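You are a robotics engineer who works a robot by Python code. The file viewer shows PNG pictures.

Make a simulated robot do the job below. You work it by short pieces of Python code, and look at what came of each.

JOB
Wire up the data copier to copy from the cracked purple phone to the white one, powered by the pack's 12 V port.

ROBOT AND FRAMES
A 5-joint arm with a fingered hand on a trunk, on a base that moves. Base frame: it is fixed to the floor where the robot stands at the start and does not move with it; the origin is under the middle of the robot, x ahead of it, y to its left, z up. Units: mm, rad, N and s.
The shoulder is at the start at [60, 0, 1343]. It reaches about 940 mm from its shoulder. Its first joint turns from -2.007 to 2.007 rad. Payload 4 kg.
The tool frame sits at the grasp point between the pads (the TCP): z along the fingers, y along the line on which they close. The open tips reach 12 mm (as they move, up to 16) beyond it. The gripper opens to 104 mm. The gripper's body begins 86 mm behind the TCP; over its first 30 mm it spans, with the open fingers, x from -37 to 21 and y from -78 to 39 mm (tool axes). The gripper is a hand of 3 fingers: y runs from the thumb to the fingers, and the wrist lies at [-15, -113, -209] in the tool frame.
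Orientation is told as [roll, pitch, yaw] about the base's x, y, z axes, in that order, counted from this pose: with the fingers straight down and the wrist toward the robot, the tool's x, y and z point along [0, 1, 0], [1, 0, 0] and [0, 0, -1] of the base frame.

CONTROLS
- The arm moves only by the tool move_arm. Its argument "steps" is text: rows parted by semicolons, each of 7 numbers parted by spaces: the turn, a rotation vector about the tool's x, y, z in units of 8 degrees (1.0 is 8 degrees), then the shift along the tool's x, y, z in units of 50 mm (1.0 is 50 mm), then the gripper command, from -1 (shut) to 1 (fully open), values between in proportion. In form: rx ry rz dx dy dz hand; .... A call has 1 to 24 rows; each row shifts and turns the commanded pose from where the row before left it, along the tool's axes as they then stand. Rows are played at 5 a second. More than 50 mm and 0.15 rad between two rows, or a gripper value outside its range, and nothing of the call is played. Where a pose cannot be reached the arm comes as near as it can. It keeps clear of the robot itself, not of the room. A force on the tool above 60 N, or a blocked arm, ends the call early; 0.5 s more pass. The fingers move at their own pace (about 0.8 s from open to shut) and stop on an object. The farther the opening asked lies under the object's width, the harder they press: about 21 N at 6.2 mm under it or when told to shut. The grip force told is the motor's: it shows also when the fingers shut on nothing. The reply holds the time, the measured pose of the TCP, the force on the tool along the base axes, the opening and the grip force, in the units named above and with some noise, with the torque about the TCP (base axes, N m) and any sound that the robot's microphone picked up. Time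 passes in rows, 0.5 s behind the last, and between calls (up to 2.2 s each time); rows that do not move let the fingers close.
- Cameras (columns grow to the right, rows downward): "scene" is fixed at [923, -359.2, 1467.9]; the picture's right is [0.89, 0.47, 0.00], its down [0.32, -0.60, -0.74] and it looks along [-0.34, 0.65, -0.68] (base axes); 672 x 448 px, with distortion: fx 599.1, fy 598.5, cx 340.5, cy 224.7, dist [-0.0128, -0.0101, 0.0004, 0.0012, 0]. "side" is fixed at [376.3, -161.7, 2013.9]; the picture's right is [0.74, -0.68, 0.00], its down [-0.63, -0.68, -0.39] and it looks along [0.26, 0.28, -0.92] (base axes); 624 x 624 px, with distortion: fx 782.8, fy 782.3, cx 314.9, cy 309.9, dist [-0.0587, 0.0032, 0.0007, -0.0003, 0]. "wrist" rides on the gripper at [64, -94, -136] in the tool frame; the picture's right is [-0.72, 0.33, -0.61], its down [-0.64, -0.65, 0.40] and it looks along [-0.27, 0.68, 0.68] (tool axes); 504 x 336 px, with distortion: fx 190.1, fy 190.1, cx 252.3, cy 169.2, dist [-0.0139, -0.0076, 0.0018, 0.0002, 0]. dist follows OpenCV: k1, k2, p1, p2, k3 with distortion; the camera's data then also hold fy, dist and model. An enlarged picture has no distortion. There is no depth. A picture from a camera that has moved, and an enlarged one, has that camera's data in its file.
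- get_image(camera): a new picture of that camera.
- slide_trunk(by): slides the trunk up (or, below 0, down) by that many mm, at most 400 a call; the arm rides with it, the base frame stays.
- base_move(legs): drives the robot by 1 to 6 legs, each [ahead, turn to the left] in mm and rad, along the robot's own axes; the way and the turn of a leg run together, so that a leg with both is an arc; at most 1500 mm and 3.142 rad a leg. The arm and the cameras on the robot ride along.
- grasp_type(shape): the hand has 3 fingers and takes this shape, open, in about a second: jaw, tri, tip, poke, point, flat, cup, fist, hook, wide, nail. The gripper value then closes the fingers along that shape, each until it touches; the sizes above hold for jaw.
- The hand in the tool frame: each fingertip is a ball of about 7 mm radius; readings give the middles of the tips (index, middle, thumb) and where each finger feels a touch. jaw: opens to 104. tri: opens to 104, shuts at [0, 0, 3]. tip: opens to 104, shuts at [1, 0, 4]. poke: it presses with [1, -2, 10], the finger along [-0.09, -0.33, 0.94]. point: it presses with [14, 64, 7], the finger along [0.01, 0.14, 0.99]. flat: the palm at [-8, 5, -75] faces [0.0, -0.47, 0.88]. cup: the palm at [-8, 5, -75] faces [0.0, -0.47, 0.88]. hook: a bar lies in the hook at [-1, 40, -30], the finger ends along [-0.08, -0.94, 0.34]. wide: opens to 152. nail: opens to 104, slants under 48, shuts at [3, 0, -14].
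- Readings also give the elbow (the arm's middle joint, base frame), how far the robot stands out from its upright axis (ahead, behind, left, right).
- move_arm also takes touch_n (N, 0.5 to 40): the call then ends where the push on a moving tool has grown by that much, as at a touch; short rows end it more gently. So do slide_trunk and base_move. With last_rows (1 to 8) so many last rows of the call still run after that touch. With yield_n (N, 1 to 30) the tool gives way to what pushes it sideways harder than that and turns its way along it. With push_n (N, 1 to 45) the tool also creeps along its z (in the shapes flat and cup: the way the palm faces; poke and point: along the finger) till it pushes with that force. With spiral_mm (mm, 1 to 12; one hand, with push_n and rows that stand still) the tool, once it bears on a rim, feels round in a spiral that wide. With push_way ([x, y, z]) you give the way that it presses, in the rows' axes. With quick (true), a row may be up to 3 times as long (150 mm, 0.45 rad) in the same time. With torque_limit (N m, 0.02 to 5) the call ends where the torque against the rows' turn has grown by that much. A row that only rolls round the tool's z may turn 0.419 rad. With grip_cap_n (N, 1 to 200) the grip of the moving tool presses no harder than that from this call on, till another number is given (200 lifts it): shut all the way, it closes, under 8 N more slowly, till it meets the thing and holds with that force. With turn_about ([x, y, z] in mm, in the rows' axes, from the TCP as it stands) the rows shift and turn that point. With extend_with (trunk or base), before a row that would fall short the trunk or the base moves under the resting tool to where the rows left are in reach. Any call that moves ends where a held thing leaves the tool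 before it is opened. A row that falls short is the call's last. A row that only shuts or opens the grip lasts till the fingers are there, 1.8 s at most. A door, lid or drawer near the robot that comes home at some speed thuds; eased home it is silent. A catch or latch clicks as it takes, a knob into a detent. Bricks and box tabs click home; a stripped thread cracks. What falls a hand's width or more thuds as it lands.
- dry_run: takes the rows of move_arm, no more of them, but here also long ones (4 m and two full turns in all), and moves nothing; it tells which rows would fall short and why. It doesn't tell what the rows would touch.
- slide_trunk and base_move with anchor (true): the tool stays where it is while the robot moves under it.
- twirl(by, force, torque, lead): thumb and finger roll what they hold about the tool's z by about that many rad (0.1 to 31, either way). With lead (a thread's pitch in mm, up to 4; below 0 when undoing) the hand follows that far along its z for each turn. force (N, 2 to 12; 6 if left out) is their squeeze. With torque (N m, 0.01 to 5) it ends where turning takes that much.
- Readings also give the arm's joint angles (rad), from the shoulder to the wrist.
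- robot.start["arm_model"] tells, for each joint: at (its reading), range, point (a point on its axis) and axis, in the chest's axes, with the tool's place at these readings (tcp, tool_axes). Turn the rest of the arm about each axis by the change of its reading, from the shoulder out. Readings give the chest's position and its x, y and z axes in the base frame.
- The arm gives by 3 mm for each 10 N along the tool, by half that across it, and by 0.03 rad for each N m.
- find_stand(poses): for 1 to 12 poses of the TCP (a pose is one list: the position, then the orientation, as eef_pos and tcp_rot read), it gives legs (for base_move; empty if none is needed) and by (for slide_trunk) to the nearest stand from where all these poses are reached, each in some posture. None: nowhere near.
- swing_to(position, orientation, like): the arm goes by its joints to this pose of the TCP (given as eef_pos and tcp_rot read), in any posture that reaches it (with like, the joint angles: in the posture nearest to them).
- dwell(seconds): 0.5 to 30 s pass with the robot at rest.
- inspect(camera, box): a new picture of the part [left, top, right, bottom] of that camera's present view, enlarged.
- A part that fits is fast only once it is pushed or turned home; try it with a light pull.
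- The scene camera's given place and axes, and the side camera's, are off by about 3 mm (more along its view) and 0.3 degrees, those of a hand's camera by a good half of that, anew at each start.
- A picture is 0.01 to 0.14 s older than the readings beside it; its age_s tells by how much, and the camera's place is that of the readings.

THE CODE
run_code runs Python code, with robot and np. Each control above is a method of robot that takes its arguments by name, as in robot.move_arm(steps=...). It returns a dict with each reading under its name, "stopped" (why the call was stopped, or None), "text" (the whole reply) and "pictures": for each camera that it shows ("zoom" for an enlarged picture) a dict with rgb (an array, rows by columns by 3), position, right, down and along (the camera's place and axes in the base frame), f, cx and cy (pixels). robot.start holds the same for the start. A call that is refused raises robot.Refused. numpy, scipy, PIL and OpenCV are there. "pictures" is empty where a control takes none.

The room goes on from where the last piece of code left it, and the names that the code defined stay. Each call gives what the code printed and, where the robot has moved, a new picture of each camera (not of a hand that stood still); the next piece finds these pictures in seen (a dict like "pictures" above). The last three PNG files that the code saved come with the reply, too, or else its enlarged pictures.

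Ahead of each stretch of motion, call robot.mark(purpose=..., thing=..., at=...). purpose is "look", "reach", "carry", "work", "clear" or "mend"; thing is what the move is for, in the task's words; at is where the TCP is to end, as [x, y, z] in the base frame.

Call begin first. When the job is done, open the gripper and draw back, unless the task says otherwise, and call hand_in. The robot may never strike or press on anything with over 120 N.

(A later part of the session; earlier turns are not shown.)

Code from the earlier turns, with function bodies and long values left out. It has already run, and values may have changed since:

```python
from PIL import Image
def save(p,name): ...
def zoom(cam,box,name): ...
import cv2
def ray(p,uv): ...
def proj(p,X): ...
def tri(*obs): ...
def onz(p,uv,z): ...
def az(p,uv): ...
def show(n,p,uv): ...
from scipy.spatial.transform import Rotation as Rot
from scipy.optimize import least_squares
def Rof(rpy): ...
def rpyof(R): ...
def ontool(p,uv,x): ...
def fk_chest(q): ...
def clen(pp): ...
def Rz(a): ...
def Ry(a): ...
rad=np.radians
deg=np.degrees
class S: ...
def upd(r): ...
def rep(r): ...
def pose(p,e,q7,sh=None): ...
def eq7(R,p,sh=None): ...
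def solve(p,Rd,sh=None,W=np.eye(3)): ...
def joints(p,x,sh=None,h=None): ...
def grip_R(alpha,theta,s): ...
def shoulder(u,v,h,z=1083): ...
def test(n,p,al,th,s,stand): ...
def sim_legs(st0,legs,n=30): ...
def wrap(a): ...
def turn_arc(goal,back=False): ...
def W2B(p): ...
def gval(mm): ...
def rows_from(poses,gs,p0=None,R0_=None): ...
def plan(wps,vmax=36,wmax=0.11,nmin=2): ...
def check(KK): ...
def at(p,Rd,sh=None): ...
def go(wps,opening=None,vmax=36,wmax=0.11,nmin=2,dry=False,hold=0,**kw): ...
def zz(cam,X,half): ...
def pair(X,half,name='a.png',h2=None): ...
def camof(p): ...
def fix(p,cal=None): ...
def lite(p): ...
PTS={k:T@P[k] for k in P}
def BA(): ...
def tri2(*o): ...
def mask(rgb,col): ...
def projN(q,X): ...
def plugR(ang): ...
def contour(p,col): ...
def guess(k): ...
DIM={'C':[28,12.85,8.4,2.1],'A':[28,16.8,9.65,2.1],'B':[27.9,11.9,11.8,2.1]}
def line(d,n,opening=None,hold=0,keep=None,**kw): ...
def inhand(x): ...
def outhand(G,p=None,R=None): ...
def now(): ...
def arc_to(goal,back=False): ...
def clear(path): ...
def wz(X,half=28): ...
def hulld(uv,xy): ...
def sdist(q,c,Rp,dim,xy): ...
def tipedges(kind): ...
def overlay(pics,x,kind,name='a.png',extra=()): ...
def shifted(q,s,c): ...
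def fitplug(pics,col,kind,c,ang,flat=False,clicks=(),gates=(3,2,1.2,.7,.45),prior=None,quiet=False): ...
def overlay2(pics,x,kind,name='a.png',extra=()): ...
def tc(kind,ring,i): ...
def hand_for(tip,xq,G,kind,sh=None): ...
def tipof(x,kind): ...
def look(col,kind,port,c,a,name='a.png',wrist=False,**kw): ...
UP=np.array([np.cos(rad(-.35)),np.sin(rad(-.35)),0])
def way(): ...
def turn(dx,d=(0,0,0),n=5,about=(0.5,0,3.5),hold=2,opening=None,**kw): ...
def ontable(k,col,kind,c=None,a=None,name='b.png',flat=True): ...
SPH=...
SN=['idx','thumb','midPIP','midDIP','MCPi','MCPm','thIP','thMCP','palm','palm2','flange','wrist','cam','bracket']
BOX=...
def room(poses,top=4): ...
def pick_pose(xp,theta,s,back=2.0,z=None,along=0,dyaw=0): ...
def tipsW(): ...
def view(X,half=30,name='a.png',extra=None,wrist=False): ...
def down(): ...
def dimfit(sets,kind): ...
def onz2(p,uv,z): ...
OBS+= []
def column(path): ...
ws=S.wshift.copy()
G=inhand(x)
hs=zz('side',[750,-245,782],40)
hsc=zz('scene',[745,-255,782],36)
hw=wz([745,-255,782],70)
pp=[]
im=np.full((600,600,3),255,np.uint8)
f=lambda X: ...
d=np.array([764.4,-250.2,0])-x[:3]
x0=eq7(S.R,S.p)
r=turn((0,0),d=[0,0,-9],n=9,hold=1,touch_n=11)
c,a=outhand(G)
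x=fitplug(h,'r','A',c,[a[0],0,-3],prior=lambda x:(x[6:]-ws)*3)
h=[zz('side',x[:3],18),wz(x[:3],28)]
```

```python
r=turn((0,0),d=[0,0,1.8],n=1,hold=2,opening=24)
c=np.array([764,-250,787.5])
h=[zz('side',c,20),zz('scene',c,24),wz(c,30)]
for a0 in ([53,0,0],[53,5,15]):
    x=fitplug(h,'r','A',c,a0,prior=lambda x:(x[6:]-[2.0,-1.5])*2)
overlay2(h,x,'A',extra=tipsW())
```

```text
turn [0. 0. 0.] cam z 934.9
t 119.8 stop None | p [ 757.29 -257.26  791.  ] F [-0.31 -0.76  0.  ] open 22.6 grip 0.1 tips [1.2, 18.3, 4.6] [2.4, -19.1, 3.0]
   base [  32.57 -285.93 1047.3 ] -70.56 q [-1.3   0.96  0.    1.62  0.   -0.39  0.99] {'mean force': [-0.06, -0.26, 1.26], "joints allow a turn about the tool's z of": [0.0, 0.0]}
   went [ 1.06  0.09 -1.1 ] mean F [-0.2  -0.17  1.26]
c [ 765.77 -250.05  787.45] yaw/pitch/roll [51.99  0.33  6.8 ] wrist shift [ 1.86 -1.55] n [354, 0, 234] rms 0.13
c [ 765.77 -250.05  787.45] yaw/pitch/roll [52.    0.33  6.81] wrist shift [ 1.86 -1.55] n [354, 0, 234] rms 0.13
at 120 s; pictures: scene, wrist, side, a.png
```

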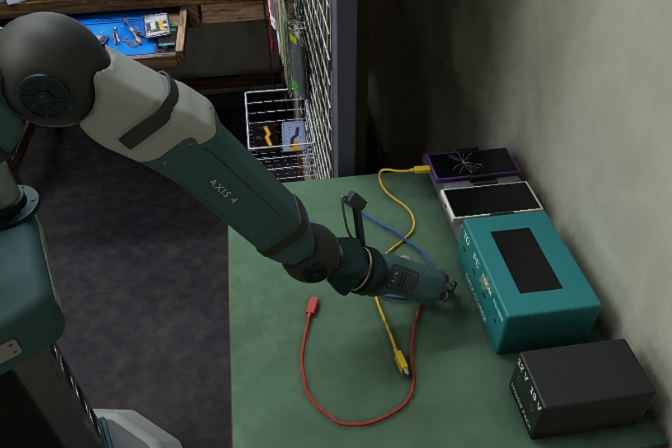

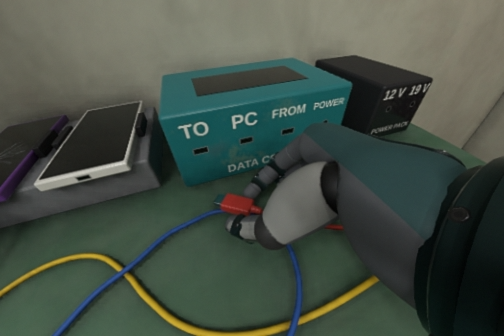

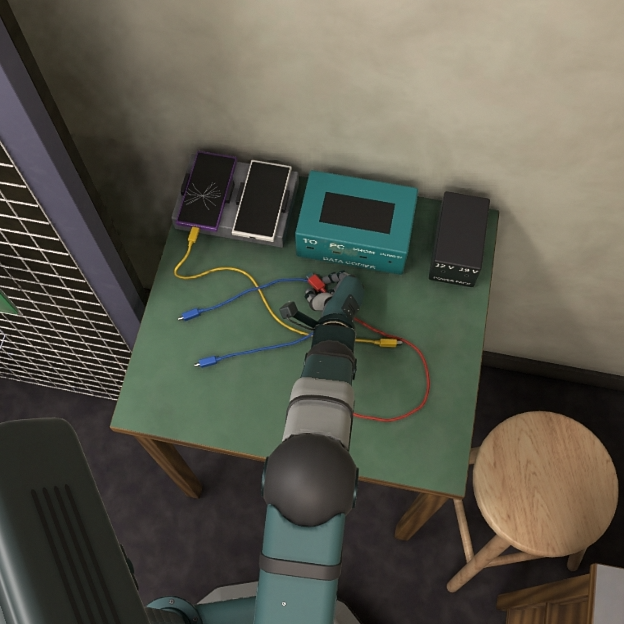

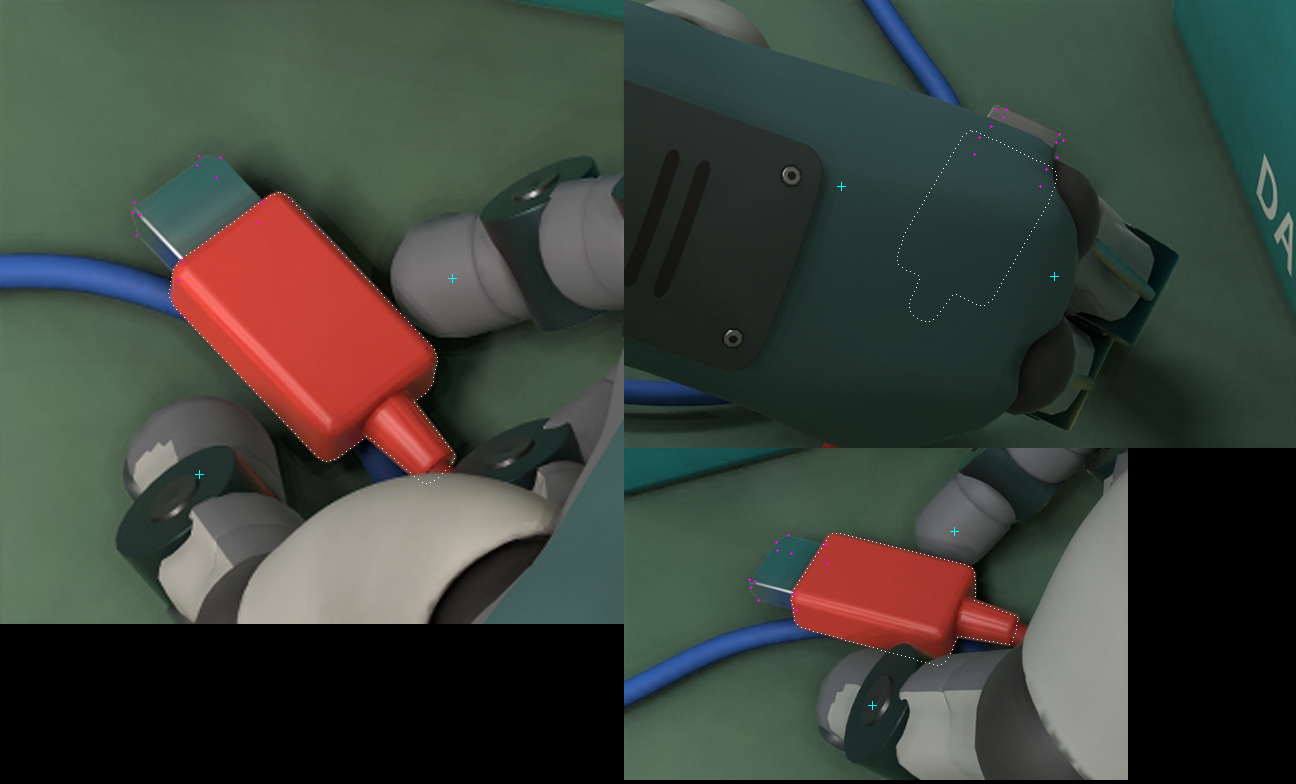

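```python
print(x, S.p, S.tips, S.g, S.c, deg(S.h), S.sh)
pics=view(x[:3],30,'a.png',wrist=True)
im=robot.get_image(camera='side')['pictures']['side']['rgb'];Image.fromarray(im).resize((1248,1248),Image.LANCZOS).save('b.png')
im=robot.get_image(camera='scene')['pictures']['scene']['rgb'];Image.fromarray(im).resize((1344,896),Image.LANCZOS).save('c.png')
```

```text
[ 765.77 -250.05  787.45   52.      0.33    6.81   27.9    16.9     8.9     1.75] [ 757.29 -257.26  791.  ] [[  1.2  18.3   4.6]
 [ -7.8  -3.6 -54.9]
 [  2.4 -19.1   3. ]] -0.5384615384615384 [  32.57 -285.93 1047.3 ] -70.5552681163905 [  52.54 -342.51 1047.3 ]
at 120 s; pictures: a.png, b.png, c.png
```

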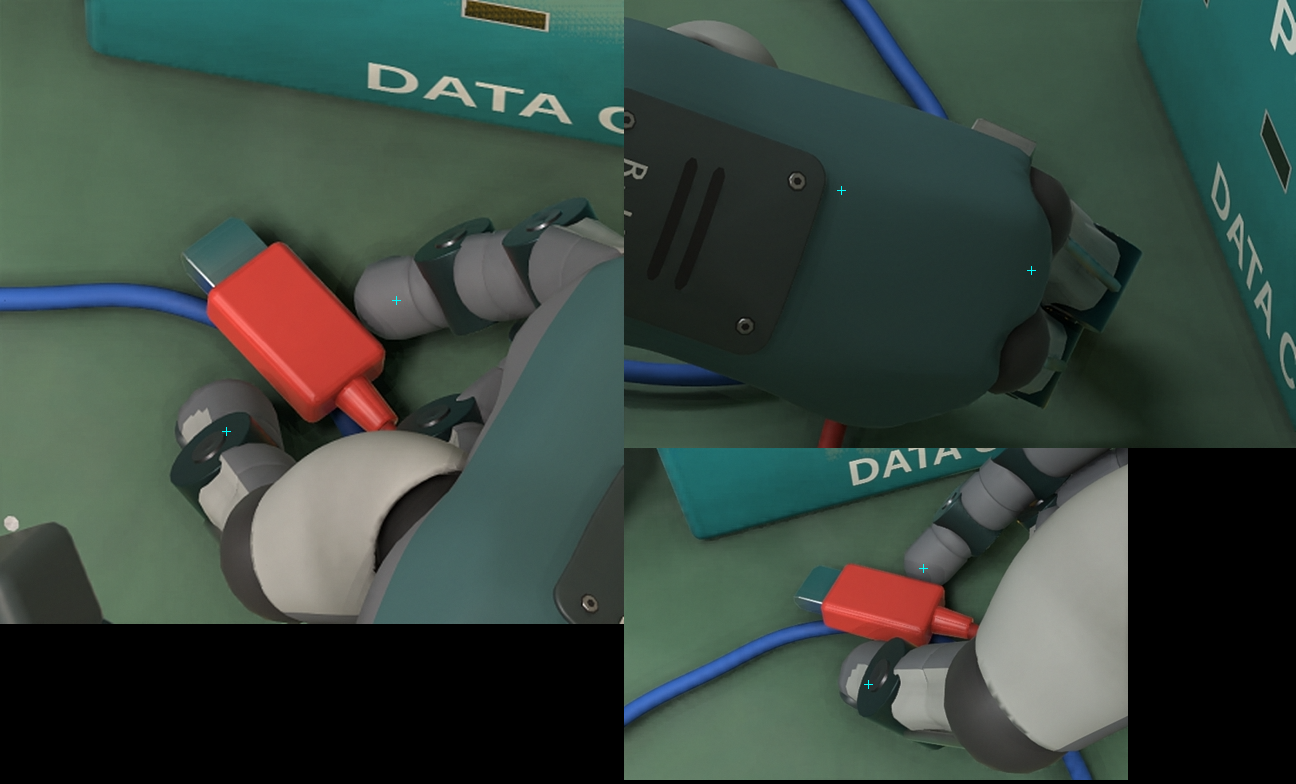

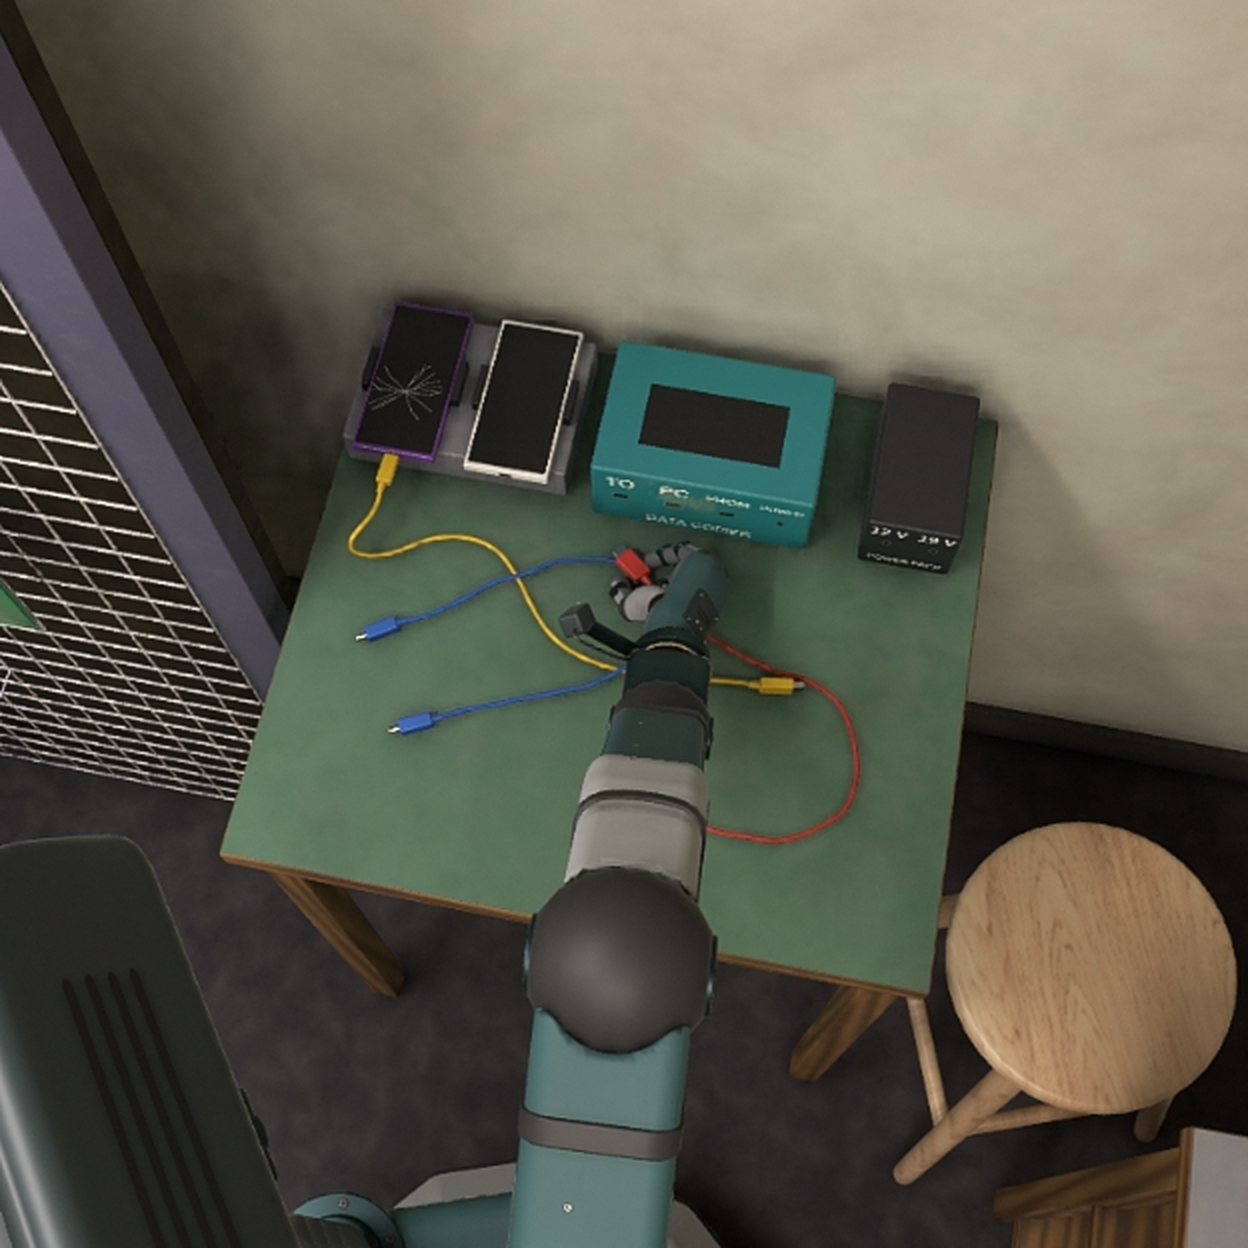

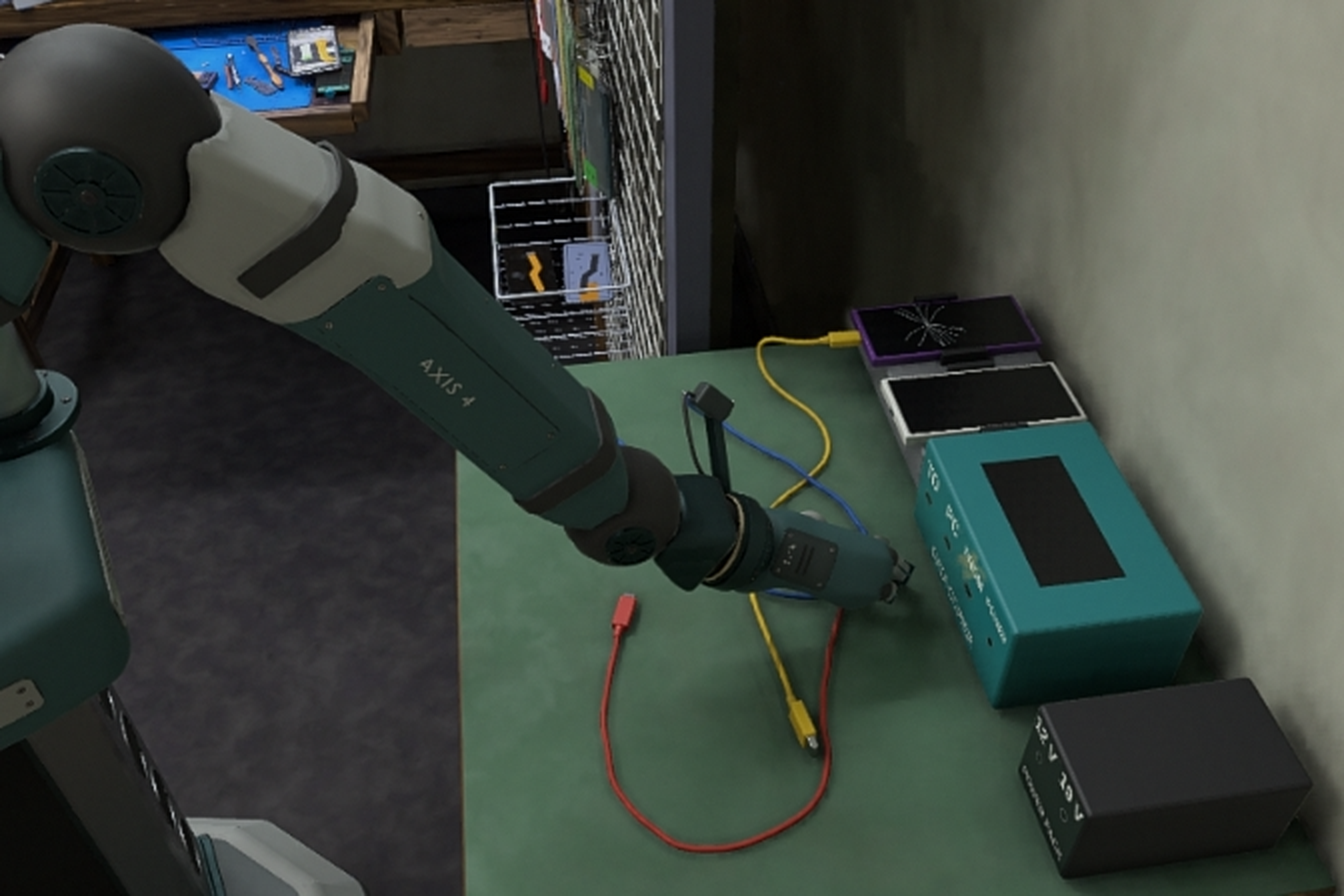

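```python
pv=np.array([np.cos(rad(x[3])),np.sin(rad(x[3])),0]);yv=S.R[:,1].copy();yv[2]=0
d=2.0*yv+2.5*pv
robot.mark(purpose='reach',thing='wide plug of the red cable',at=W2B(S.p+d))
line(d,2,hold=3,push_n=2.5,push_way=down())
print(tipsW())
line((0,0,0),1,opening=0,hold=7,push_n=2.5,push_way=down(),grip_cap_n=4)
print(tipsW(),S.r['text'])
pics=view(x[:3],24,'a.png',wrist=True)
```

```text
t 121.3 stop None | p [ 761.03 -257.91  791.7 ] F [-0.02  0.14  3.  ] open 24.0 grip 0.0 tips [0.3, 17.2, 4.3] [1.6, -19.7, 2.8]
   base [  32.29 -285.97 1047.3 ] -70.54 q [-1.3   0.96  0.    1.6   0.   -0.39  0.99] {'mean force': [0.07, -0.69, 2.94], 'touch': [[-5.2, 18.3, 10.1], None, None], "joints allow a turn about the tool's z of": [0.0, 0.0]}
   went [ 3.75 -0.65  0.7 ]
[array([ 776.54, -266.08,  789.04]), array([ 747.47, -243.31,  790.47])]
t 123.4 stop None | p [ 761.49 -255.26  791.4 ] F [0.24 0.32 3.2 ] open 13.6 grip 4.3 tips [0.2, 12.5, 4.2] [2.2, -16.0, 3.0]
   base [  32.21 -285.91 1047.3 ] -70.54 q [-1.3   0.96  0.    1.6   0.   -0.39  0.99] {'mean force': [-0.81, -0.45, 2.8], 'touch': [[1.2, 7.0, 2.9], None, [-1.1, -13.1, 6.8]], "joints allow a turn about the tool's z of": [0.0, 0.0]}
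   went [ 0.46  2.64 -0.3 ]
[array([ 773.23, -260.6 ,  788.63]), array([ 751.15, -242.53,  790.53])] time: 123.4
eef_pos: [764.5, 246.1, 791.4]
tcp_rot: [0.756, -0.012, -0.029]
contact_force: [0.0, 0.4, 3.2]
mean force: [-0.81, -0.45, 2.8]
torque: [0.01, 0.02, 0.0]
opening: 13.6
grip_force: 4.3
shape: tip
fingertips: [[0.2, 12.5, 4.2], [-8.9, -2.6, -54.1], [2.2, -16.0, 3.0]]
touch: [[1.2, 7.0, 2.9], -, [-1.1, -13.1, 6.8]]
joint angles: [-1.299, 0.963, 0.0, 1.604, 0.0, -0.386, 0.995]
elbow: [470.7, -52.8, 1209.9]
joints allow a turn about the tool's z of: [0.0, 0.0]
trunk travel left (down, up): [-560.0, 430.0]
robot x, y, heading: [193.6, -210.8, -0.595]
stands out: [291.0, 286.0, 717.0, 326.0]
chest position: [195.5, -211.1, 1047.3]
chest axes: [[0.8274, -0.5616, 0.0001], [0.5616, 0.8274, 0.0], [-0.0001, 0.0001, 1.0]]
at 123 s; pictures: scene, wrist, side, a.png
```

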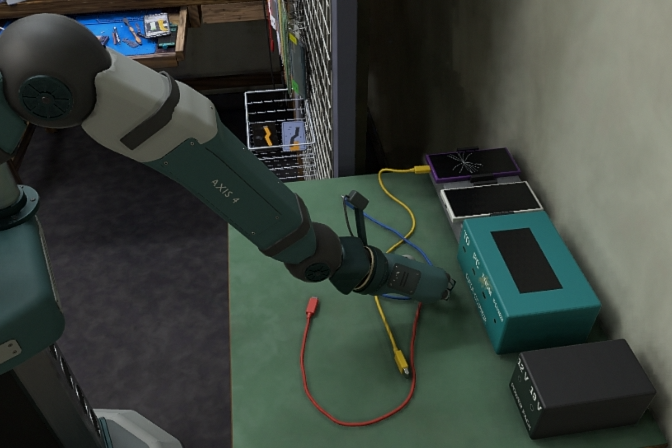

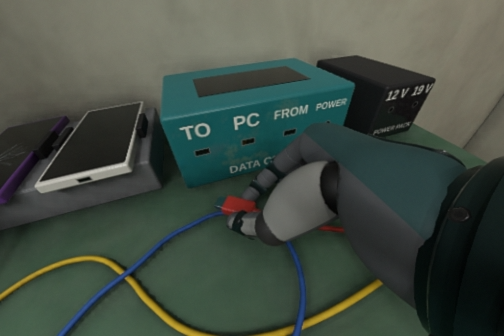

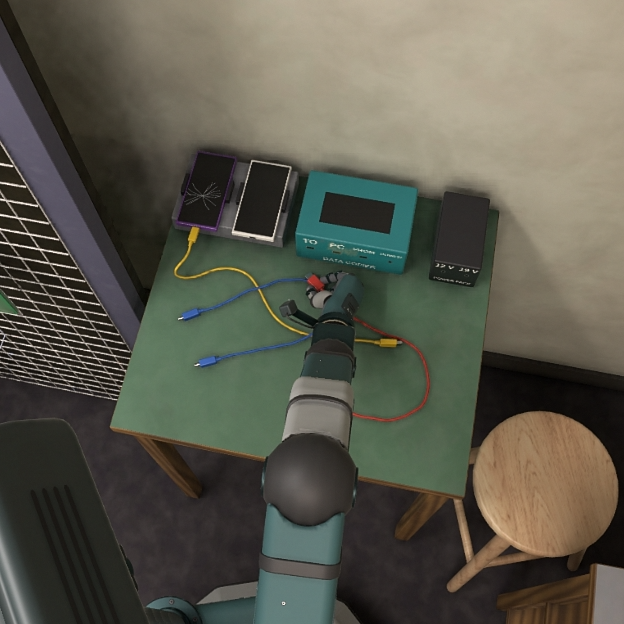

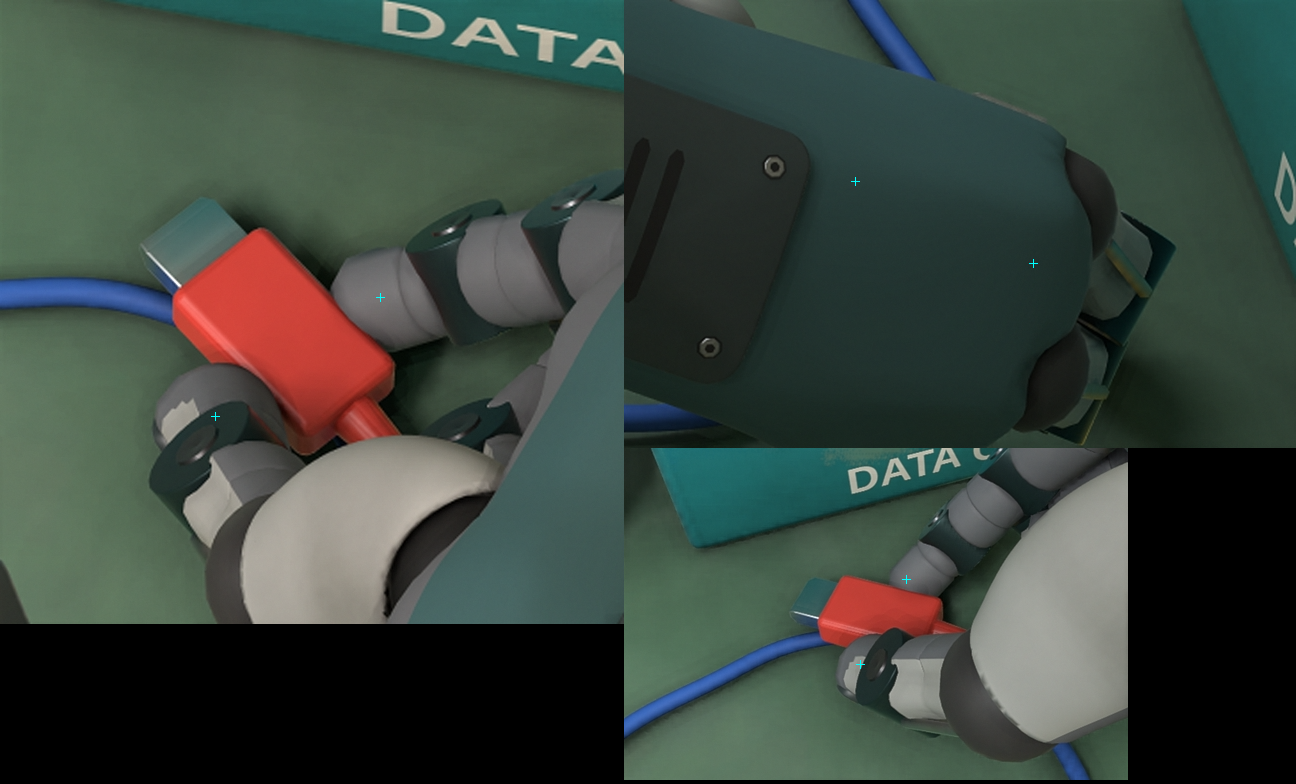

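```python
pics=[zz('side',x[:3],20),wz(x[:3],26)]
x1=fitplug(pics,'r','A',x[:3],[x[3],0,10],gates=(3,2,1.2,.7,.45),prior=lambda x_:(x_[6:8]-np.array([1.9,-1.5]))*3)
overlay2(pics,x1,'A','a.png')
Rp=plugR(x1[3:6])
for t in tipsW(): print(Rp.T@(t-x1[:3]))
```

```text
c [ 765.2  -249.01  787.  ] yaw/pitch/roll [51.98 -0.48  0.94] wrist shift [2.16 0.03] n [280, 202] rms 0.27
[ -4.2  -13.44   1.82]
[-3.58 15.11  3.26]
at 123 s; pictures: a.png
```

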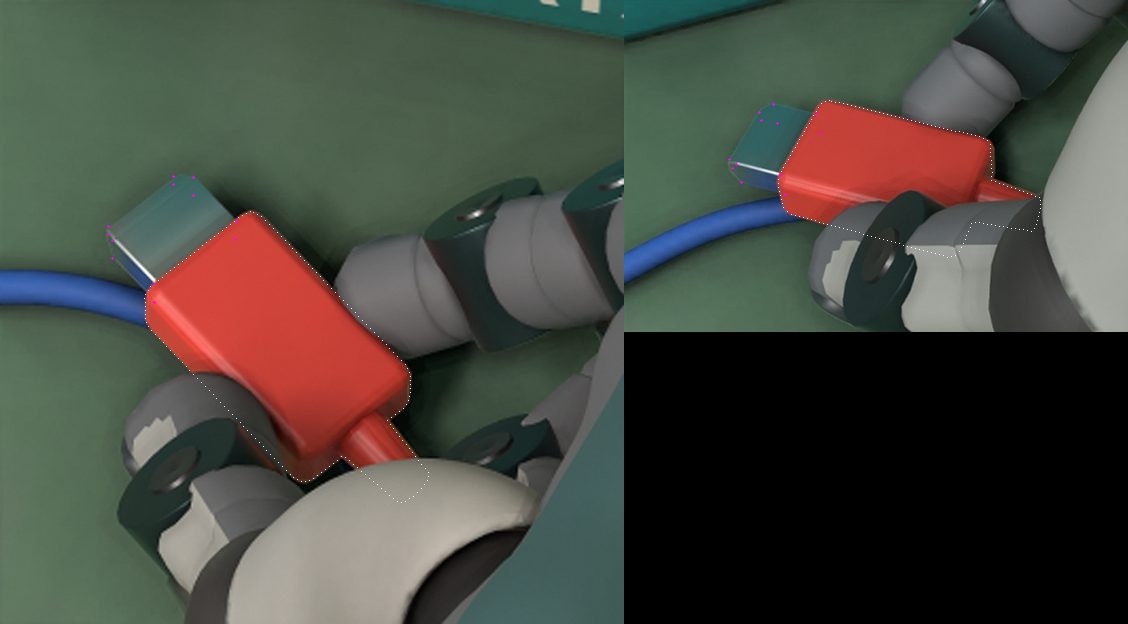

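```python
G=inhand(x1)
robot.mark(purpose='carry',thing='wide plug of the red cable',at=W2B(S.p+[0,0,7]))
line((0,0,7),3,hold=4,grip_cap_n=9)
c,a=outhand(G)
pics=[zz('side',c,20),wz(c,26)]
x1=fitplug(pics,'r','A',c,a,gates=(3,2,1.2,.7,.45),prior=lambda x_:(x_[6:8]-np.array([2.0,-.7]))*3)
overlay2(pics,x1,'A','a.png')
Rp=plugR(x1[3:6])
for t in tipsW(): print(Rp.T@(t-x1[:3]))
pics=view(c,24,'b.png',wrist=True)
```

```text
t 124.8 stop None | p [ 760.89 -257.43  797.7 ] F [ 0.44 -0.08 -0.2 ] open 11.6 grip 4.1 tips [0.2, 12.5, 4.2] [0.5, -14.4, 2.7]
   base [  32.57 -285.93 1047.3 ] -70.55 q [-1.3   0.95  0.    1.61  0.   -0.38  0.99] {'mean force': [0.11, -0.47, -0.14], 'touch': [[0.4, 7.1, 3.3], None, [1.1, -10.6, 4.0]], "joints allow a turn about the tool's z of": [0.0, 0.0]}
   went [-0.6  -2.17  6.3 ]
c [ 765.88 -249.38  791.65] yaw/pitch/roll [53.18 -0.75  0.94] wrist shift [ 2.1  -1.62] n [276, 205] rms 0.2
[ -6.72 -13.37   3.41]
[-6.97 13.57  3.94]
at 125 s; pictures: scene, wrist, side, a.png, b.png
```

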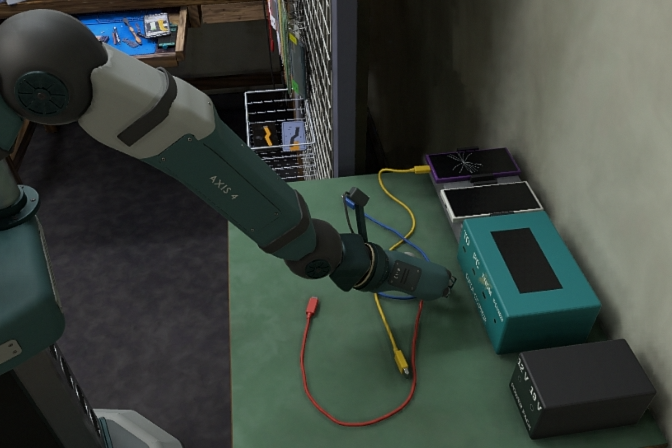

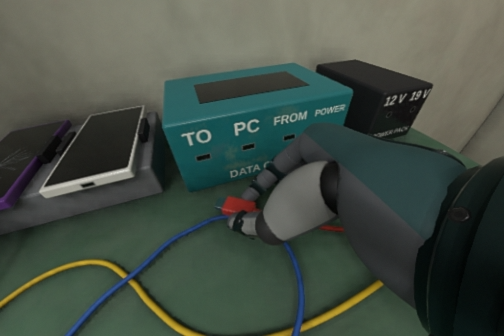

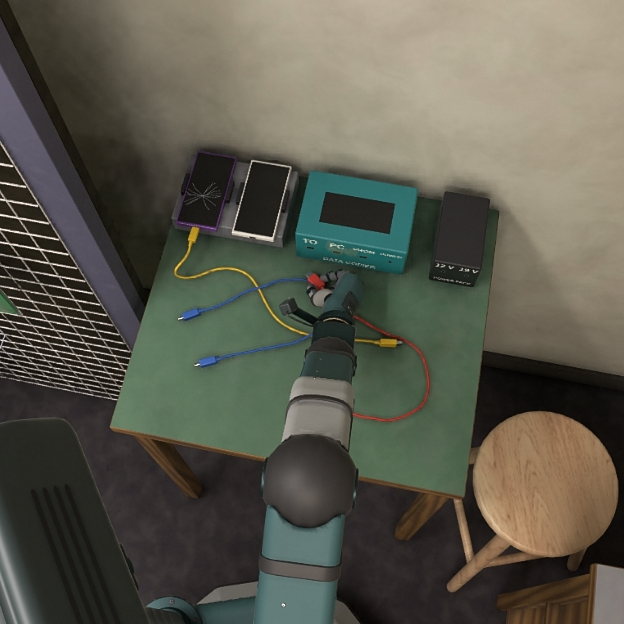

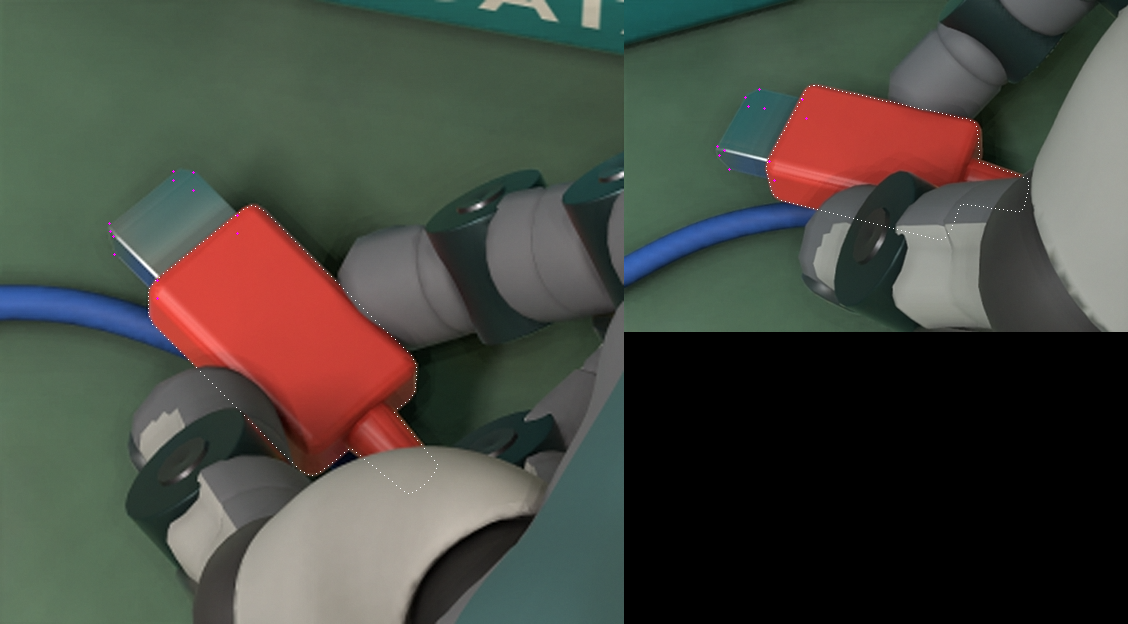

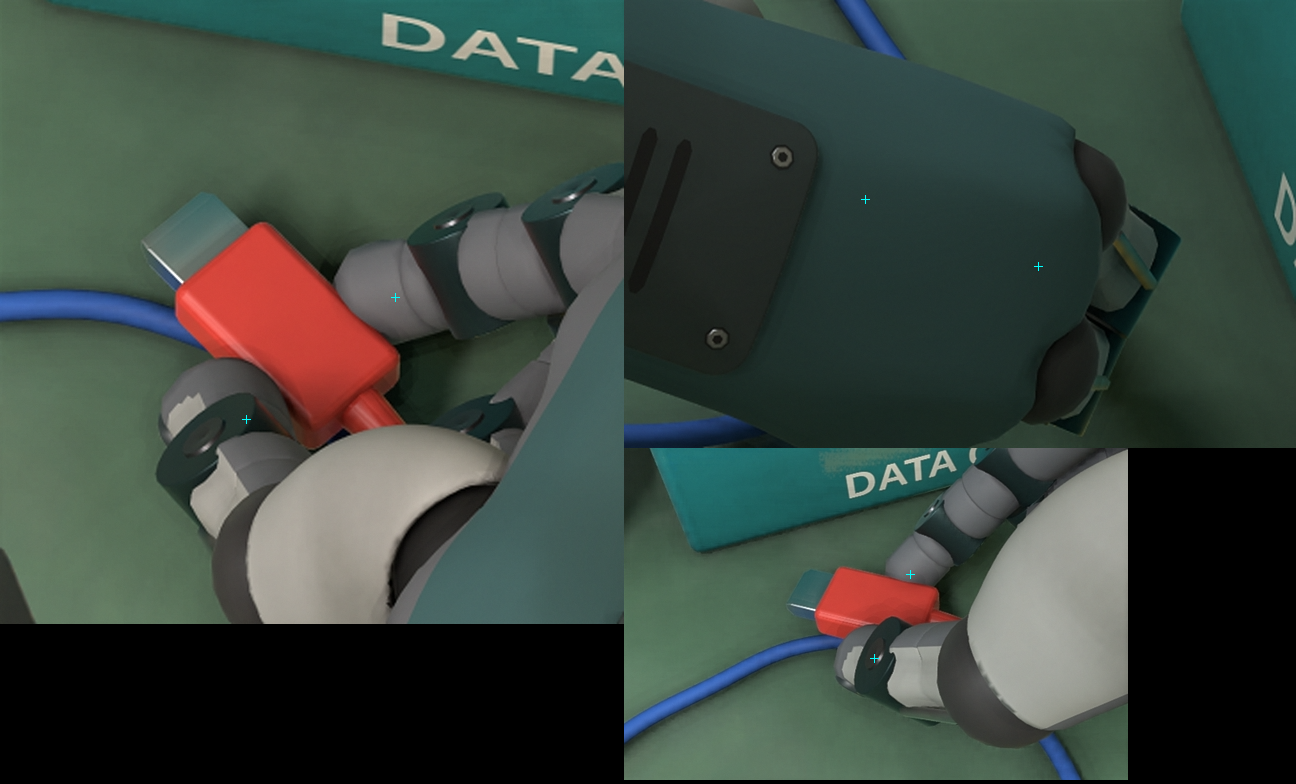

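```python
G=inhand(x1)
r=robot.move_arm(steps='0 0 0 0 0 0 -1;0 0 0 0 0 0 -1;0 0 0 0 0 0 -1',grip_cap_n=200);rep(r);print(r['text'])
c,a=outhand(G)
pics=[zz('side',c,20),wz(c,26)]
x1=fitplug(pics,'r','A',c,a,gates=(3,2,1.2,.7,.45),prior=lambda x_:(x_[6:8]-np.array([2.0,-.7]))*3)
overlay2(pics,x1,'A','a.png')
Rp=plugR(x1[3:6])
for t in tipsW(): print(Rp.T@(t-x1[:3]))
```

```text
t 125.5 stop None | p [ 760.89 -257.43  797.7 ] F [-0.36  0.02 -1.  ] open 10.9 grip 9.3 tips [-0.2, 11.9, 4.1] [0.5, -14.4, 2.7]
   base [  32.57 -285.93 1047.3 ] -70.55 q [-1.3   0.95  0.    1.61  0.   -0.38  0.99] {'mean force': [0.02, 0.03, 0.11], 'touch': [[0.8, 7.6, 4.2], None, [1.0, -8.5, 2.4]], "joints allow a turn about the tool's z of": [0.0, 0.0]}
time: 125.5
eef_pos: [765.3, 244.0, 797.7]
tcp_rot: [0.756, -0.012, -0.029]
contact_force: [-0.3, -0.2, -1.0]
mean force: [0.02, 0.03, 0.11]
torque: [0.0, 0.01, 0.01]
opening: 10.9
grip_force: 9.3
shape: tip
fingertips: [[-0.2, 11.9, 4.1], [-8.8, -2.1, -57.9], [0.5, -14.4, 2.7]]
touch: [[0.8, 7.6, 4.2], -, [1.0, -8.5, 2.4]]
joint angles: [-1.299, 0.949, 0.0, 1.609, 0.0, -0.377, 0.993]
elbow: [472.1, -51.3, 1215.3]
joints allow a turn about the tool's z of: [0.0, 0.0]
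trunk travel left (down, up): [-560.0, 430.0]
robot x, y, heading: [193.6, -210.8, -0.595]
stands out: [291.0, 286.0, 717.0, 326.0]
chest position: [195.8, -210.9, 1047.3]
chest axes: [[0.8274, -0.5617, 0.0], [0.5617, 0.8274, -0.0003], [0.0002, 0.0002, 1.0]]
c [ 767.21 -249.34  790.16] yaw/pitch/roll [52.51 -1.04  1.57] wrist shift [ 2.08 -2.08] n [271, 186] rms 0.24
[ -7.79 -11.74   4.75]
[-8.01 14.6   5.21]
at 126 s; pictures: scene, wrist, side, a.png
```

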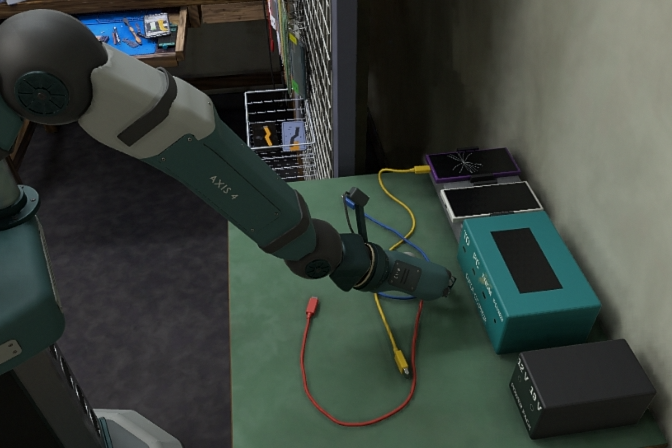

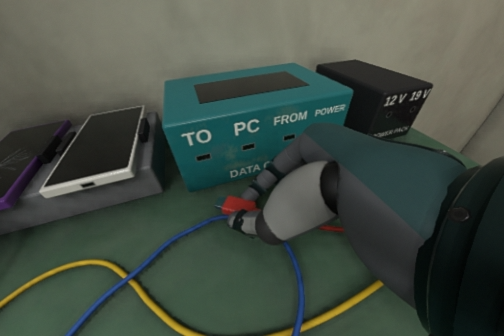

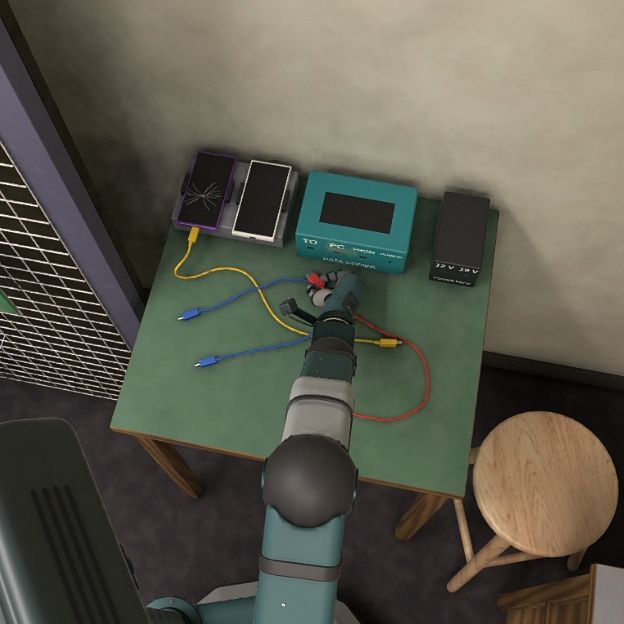

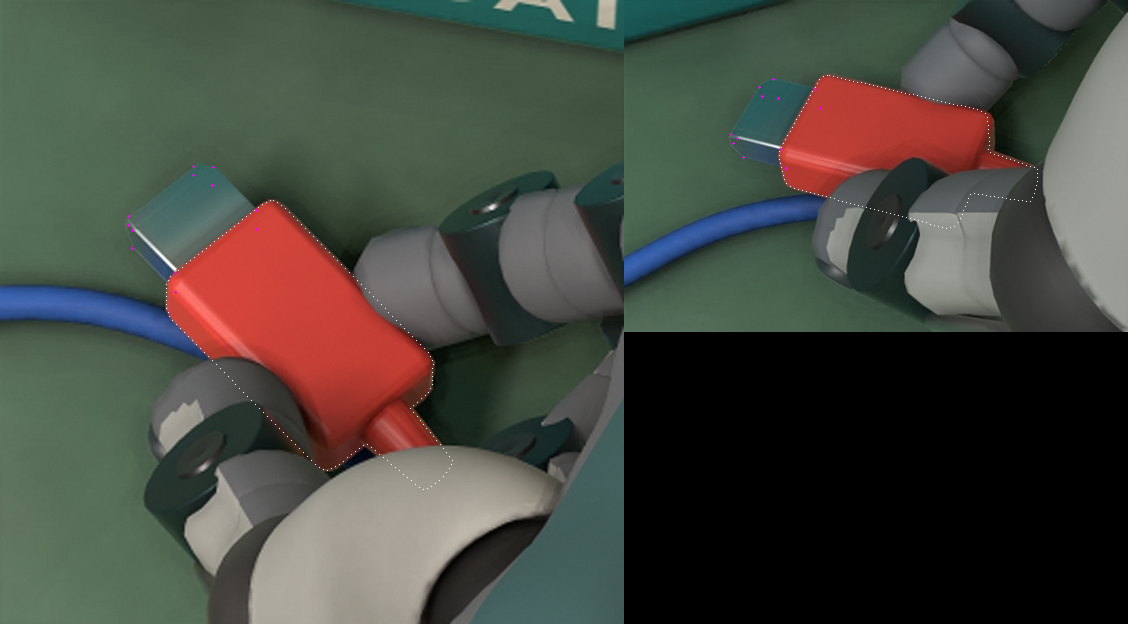

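```python
x1=np.r_[766.3,-249.3,791.3,52.7,-0.8,1.2,DIM['A']];G=inhand(x1);print(G[0],deg(Rot.from_matrix(G[1]).as_rotvec()))
print(OBS,BOX,SN,SPH)
def best_align(G,kind,tip,sh,ang=(-0.35,0,0),w=(1,1,1),x0=None):
    Rd=plugR(ang)@G[1].T
    f=lambda xq:np.array(w)*deg(Rot.from_matrix(hand_for(tip,xq,G,kind,sh)[1]@Rd.T).as_rotvec())
    s_=least_squares(f,np.array(eq7(Rd,np.array(tip),sh)) if x0 is None else x0)
    p,R=hand_for(tip,s_.x,G,kind,sh);return p,s_.x,R,f(s_.x)/np.array(w)
def orbit_pts(legs,P):
    path=sim_legs((S.c[0],S.c[1],S.h),legs);loc=Rz(-S.h)[:2,:2]@(np.array(P[:2])-S.c[:2])
    return path,np.array([q[:2]+Rz(q[2])[:2,:2]@loc for q in path])
for goal in [(240,420),(230,430),(250,405),(220,440)]:
  for h0 in (-70.55,-77,-79):
    d=np.array(goal)-S.c[:2];ch=np.arctan2(d[1],d[0])+np.pi;half=wrap(ch-rad(h0));L=np.linalg.norm(d)*half/np.sin(half)
    path=sim_legs((S.c[0],S.c[1],rad(h0)),[[-L,2*half]]);loc=Rz(-rad(h0))[:2,:2]@(S.p[:2]-S.c[:2]);tp=np.array([q[:2]+Rz(q[2])[:2,:2]@loc for q in path])
    hh=deg(path[-1,2]);sh=shoulder(*goal,hh,S.sh[2]);p,xq,R,err=best_align(G,'A',PTS['TO']+UP*9,sh);j=joints(p,xq,sh,rad(hh))
    print(goal,h0,'L',round(L),'h',round(hh,1),'clear',clear(path)[0],column(path),'tcp mid/end',tp[15].round(),tp[-1].round(),'err',err.round(1),'D',j['D'],j['q'])
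```

```text
[ 2.7  -0.82 11.33] [-164.95   -0.02  -66.84]
[((470, 28), 0), ((470, -3), 0), ((467, -507), 0), ((467, -537), 0), ((375, -661), 14), ((651, 48), 0), ((-400, -776), 0), ((-380, -776), 0), ((-360, -776), 0), ((-340, -776), 0), ((-320, -776), 0), ((-300, -776), 0), ((-280, -776), 0), ((-260, -776), 0), ((-240, -776), 0), ((-220, -776), 0), ((-200, -776), 0), ((-180, -776), 0), ((-160, -776), 0), ((-140, -776), 0), ((-120, -776), 0), ((-100, -776), 0), ((-80, -776), 0), ((-60, -776), 0), ((-40, -776), 0), ((-20, -776), 0), ((0, -776), 0), ((20, -776), 0), ((40, -776), 0), ((60, -776), 0), ((80, -776), 0), ((100, -776), 0), ((120, -776), 0), ((140, -776), 0), ((160, -776), 0), ((180, -776), 0), ((200, -776), 0), ((220, -776), 0), ((240, -776), 0), ((260, -776), 0), ((280, -776), 0), ((300, -776), 0), ((320, -776), 0), ((340, -776), 0), ((360, -776), 0), ((380, -776), 0)] {'table': ((450, -546, 700), (973, 28, 780)), 'phones': ((812, -185, 780), (960, 27, 835)), 'copier': ((810.5, -391, 780), (945, -207, 868)), 'pack': ((810, -520, 780), (950, -439, 868)), 'post': ((650, 47, 0), (697, 101, 2000)), 'grid': ((570, 140, 0), (697, 1200, 2000)), 'wall': ((975, -2000, 0), (1100, 2000, 3000))} ['idx', 'thumb', 'midPIP', 'midDIP', 'MCPi', 'MCPm', 'thIP', 'thMCP', 'palm', 'palm2', 'flange', 'wrist', 'cam', 'bracket'] [((0, 19, 3), 9), ((0, -19, 3), 9), ((-14, 31, -32), 11), ((-11, 0, -30), 10), ((12, 34, -83), 10), ((-12, 34, -83), 10), ((0, -30, -18), 12), ((0, -38, -55), 13), ((-3, 0, -105), 25), ((-8, -35, -120), 30), ((-15, -65, -145), 43), ((-15, -113, -209), 52), ((67, -102, -144), 15), ((35, -90, -150), 8)]
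(240, 420) -70.55 L 786 h -142.2 clear 151 19 tcp mid/end [ 629. -303.] [ 496. -262.] err [ 0.2 -0.3  0.5] D 666 [-1.64  1.27  0.82  0.07  1.  ]
(240, 420) -77 L 769 h -135.8 clear 133 21 tcp mid/end [ 692. -238.] [ 642. -188.] err [ 0.2 -0.3  0.5] D 660 [-1.52  1.24  0.88  0.04  1.  ]
(240, 420) -79 L 765 h -133.8 clear 127 22 tcp mid/end [ 710. -217.] [ 684. -158.] err [ 0.2 -0.3  0.5] D 658 [-1.49  1.23  0.9   0.03  1.  ]
(230, 430) -70.55 L 791 h -140.3 clear 159 29 tcp mid/end [ 633. -290.] [ 509. -243.] err [ 0.3 -0.3  0.6] D 679 [-1.6   1.34  0.69  0.13  1.  ]
(230, 430) -77 L 774 h -133.8 clear 139 32 tcp mid/end [ 695. -224.] [ 652. -164.] err [ 0.2 -0.3  0.6] D 672 [-1.49  1.3   0.76  0.09  1.  ]
(230, 430) -79 L 770 h -131.8 clear 133 34 tcp mid/end [ 712. -203.] [ 693. -133.] err [ 0.2 -0.3  0.6] D 670 [-1.46  1.29  0.79  0.08  1.  ]
(250, 405) -70.55 L 777 h -144.4 clear 140 9 tcp mid/end [ 625. -319.] [ 480. -287.] err [ 0.3 -0.3  0.6] D 651 [-1.68  1.21  0.95 -0.    1.  ]
(250, 405) -77 L 760 h -137.9 clear 124 10 tcp mid/end [ 689. -256.] [ 629. -218.] err [ 0.3 -0.3  0.6] D 644 [-1.56  1.18  1.   -0.03  1.  ]
(250, 405) -79 L 755 h -135.9 clear 118 11 tcp mid/end [ 707. -235.] [ 671. -190.] err [ 0.3 -0.3  0.6] D 642 [-1.53  1.17  1.02 -0.04  1.  ]
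(220, 440) -70.55 L 795 h -138.4 clear 166 40 tcp mid/end [ 636. -277.] [ 521. -224.] err [ 0.3 -0.3  0.6] D 691 [-1.57  1.43  0.5   0.22  1.  ]
(220, 440) -77 L 779 h -132.0 clear 145 44 tcp mid/end [ 697. -211.] [ 662. -140.] err [ 0.3 -0.3  0.6] D 684 [-1.46  1.37  0.62  0.17  1.  ]
(220, 440) -79 L 775 h -130.0 clear 138 45 tcp mid/end [ 714. -189.] [ 701. -108.] err [ 0.3 -0.3  0.6] D 682 [-1.42  1.36  0.64  0.15  1.  ]
at 126 s; pictures: none, as the robot has not moved
```

```python
goal=(228,409)
robot.mark(purpose='carry',thing='wide plug of the red cable',at=W2B(S.p+[0,0,10]))
line((0,0,10),3,hold=0,grip_cap_n=10)
r=robot.base_move(legs=[[0,float(rad(-77.5)-S.h)]],anchor=True);rep(r)
c,a=outhand(G);print(c,a)
pics=[zz('side',c,20),wz(c,26)]
x1=fitplug(pics,'r','A',c,a,gates=(3,2,1.2,.7,.45),prior=lambda x_:(x_[6:8]-np.array([2.0,-1.5]))*3)
overlay2(pics,x1,'A','a.png')
Rp=plugR(x1[3:6])
for t in tipsW(): print(Rp.T@(t-x1[:3]))
```

```text
t 126.6 stop None | p [ 760.71 -254.81  807.4 ] F [ 0.02 -0.14  0.5 ] open 10.3 grip 5.3 tips [-0.4, 12.6, 4.5] [1.3, -15.5, 3.3]
   base [  32.57 -285.93 1047.3 ] -70.55 q [-1.3   0.93  0.    1.62  0.   -0.36  0.99] {'touch': [[1.0, 8.4, 3.7], None, [1.2, -9.2, 3.7]], "joints allow a turn about the tool's z of": [0.0, 0.0]}
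   went [-0.18  2.62  9.7 ]
t 128.6 stop None | p [ 761.62 -256.6   807.4 ] F [ 0.12 -0.34  0.9 ] open 10.8 grip 4.5 tips [-0.4, 12.6, 4.5] [1.4, -15.4, 2.5]
   base [  32.65 -285.99 1047.3 ] -77.43 q [-1.42  0.94  0.    1.58  0.   -0.34  0.99] {'touch': [[0.9, 7.8, 4.1], None, [0.6, -9.5, 3.4]]}
[ 767.   -248.46  800.99] [np.float64(52.816483204875034), np.float64(-0.8550731300496559), np.float64(1.3726292791182129)]
c [ 767.64 -248.51  799.06] yaw/pitch/roll [52.94 -0.87  1.8 ] wrist shift [ 3.23 -2.57] n [294, 199] rms 0.26
[ -7.56 -12.59   5.18]
[-7.23 15.49  6.74]
at 129 s; pictures: scene, wrist, side, a.png
```

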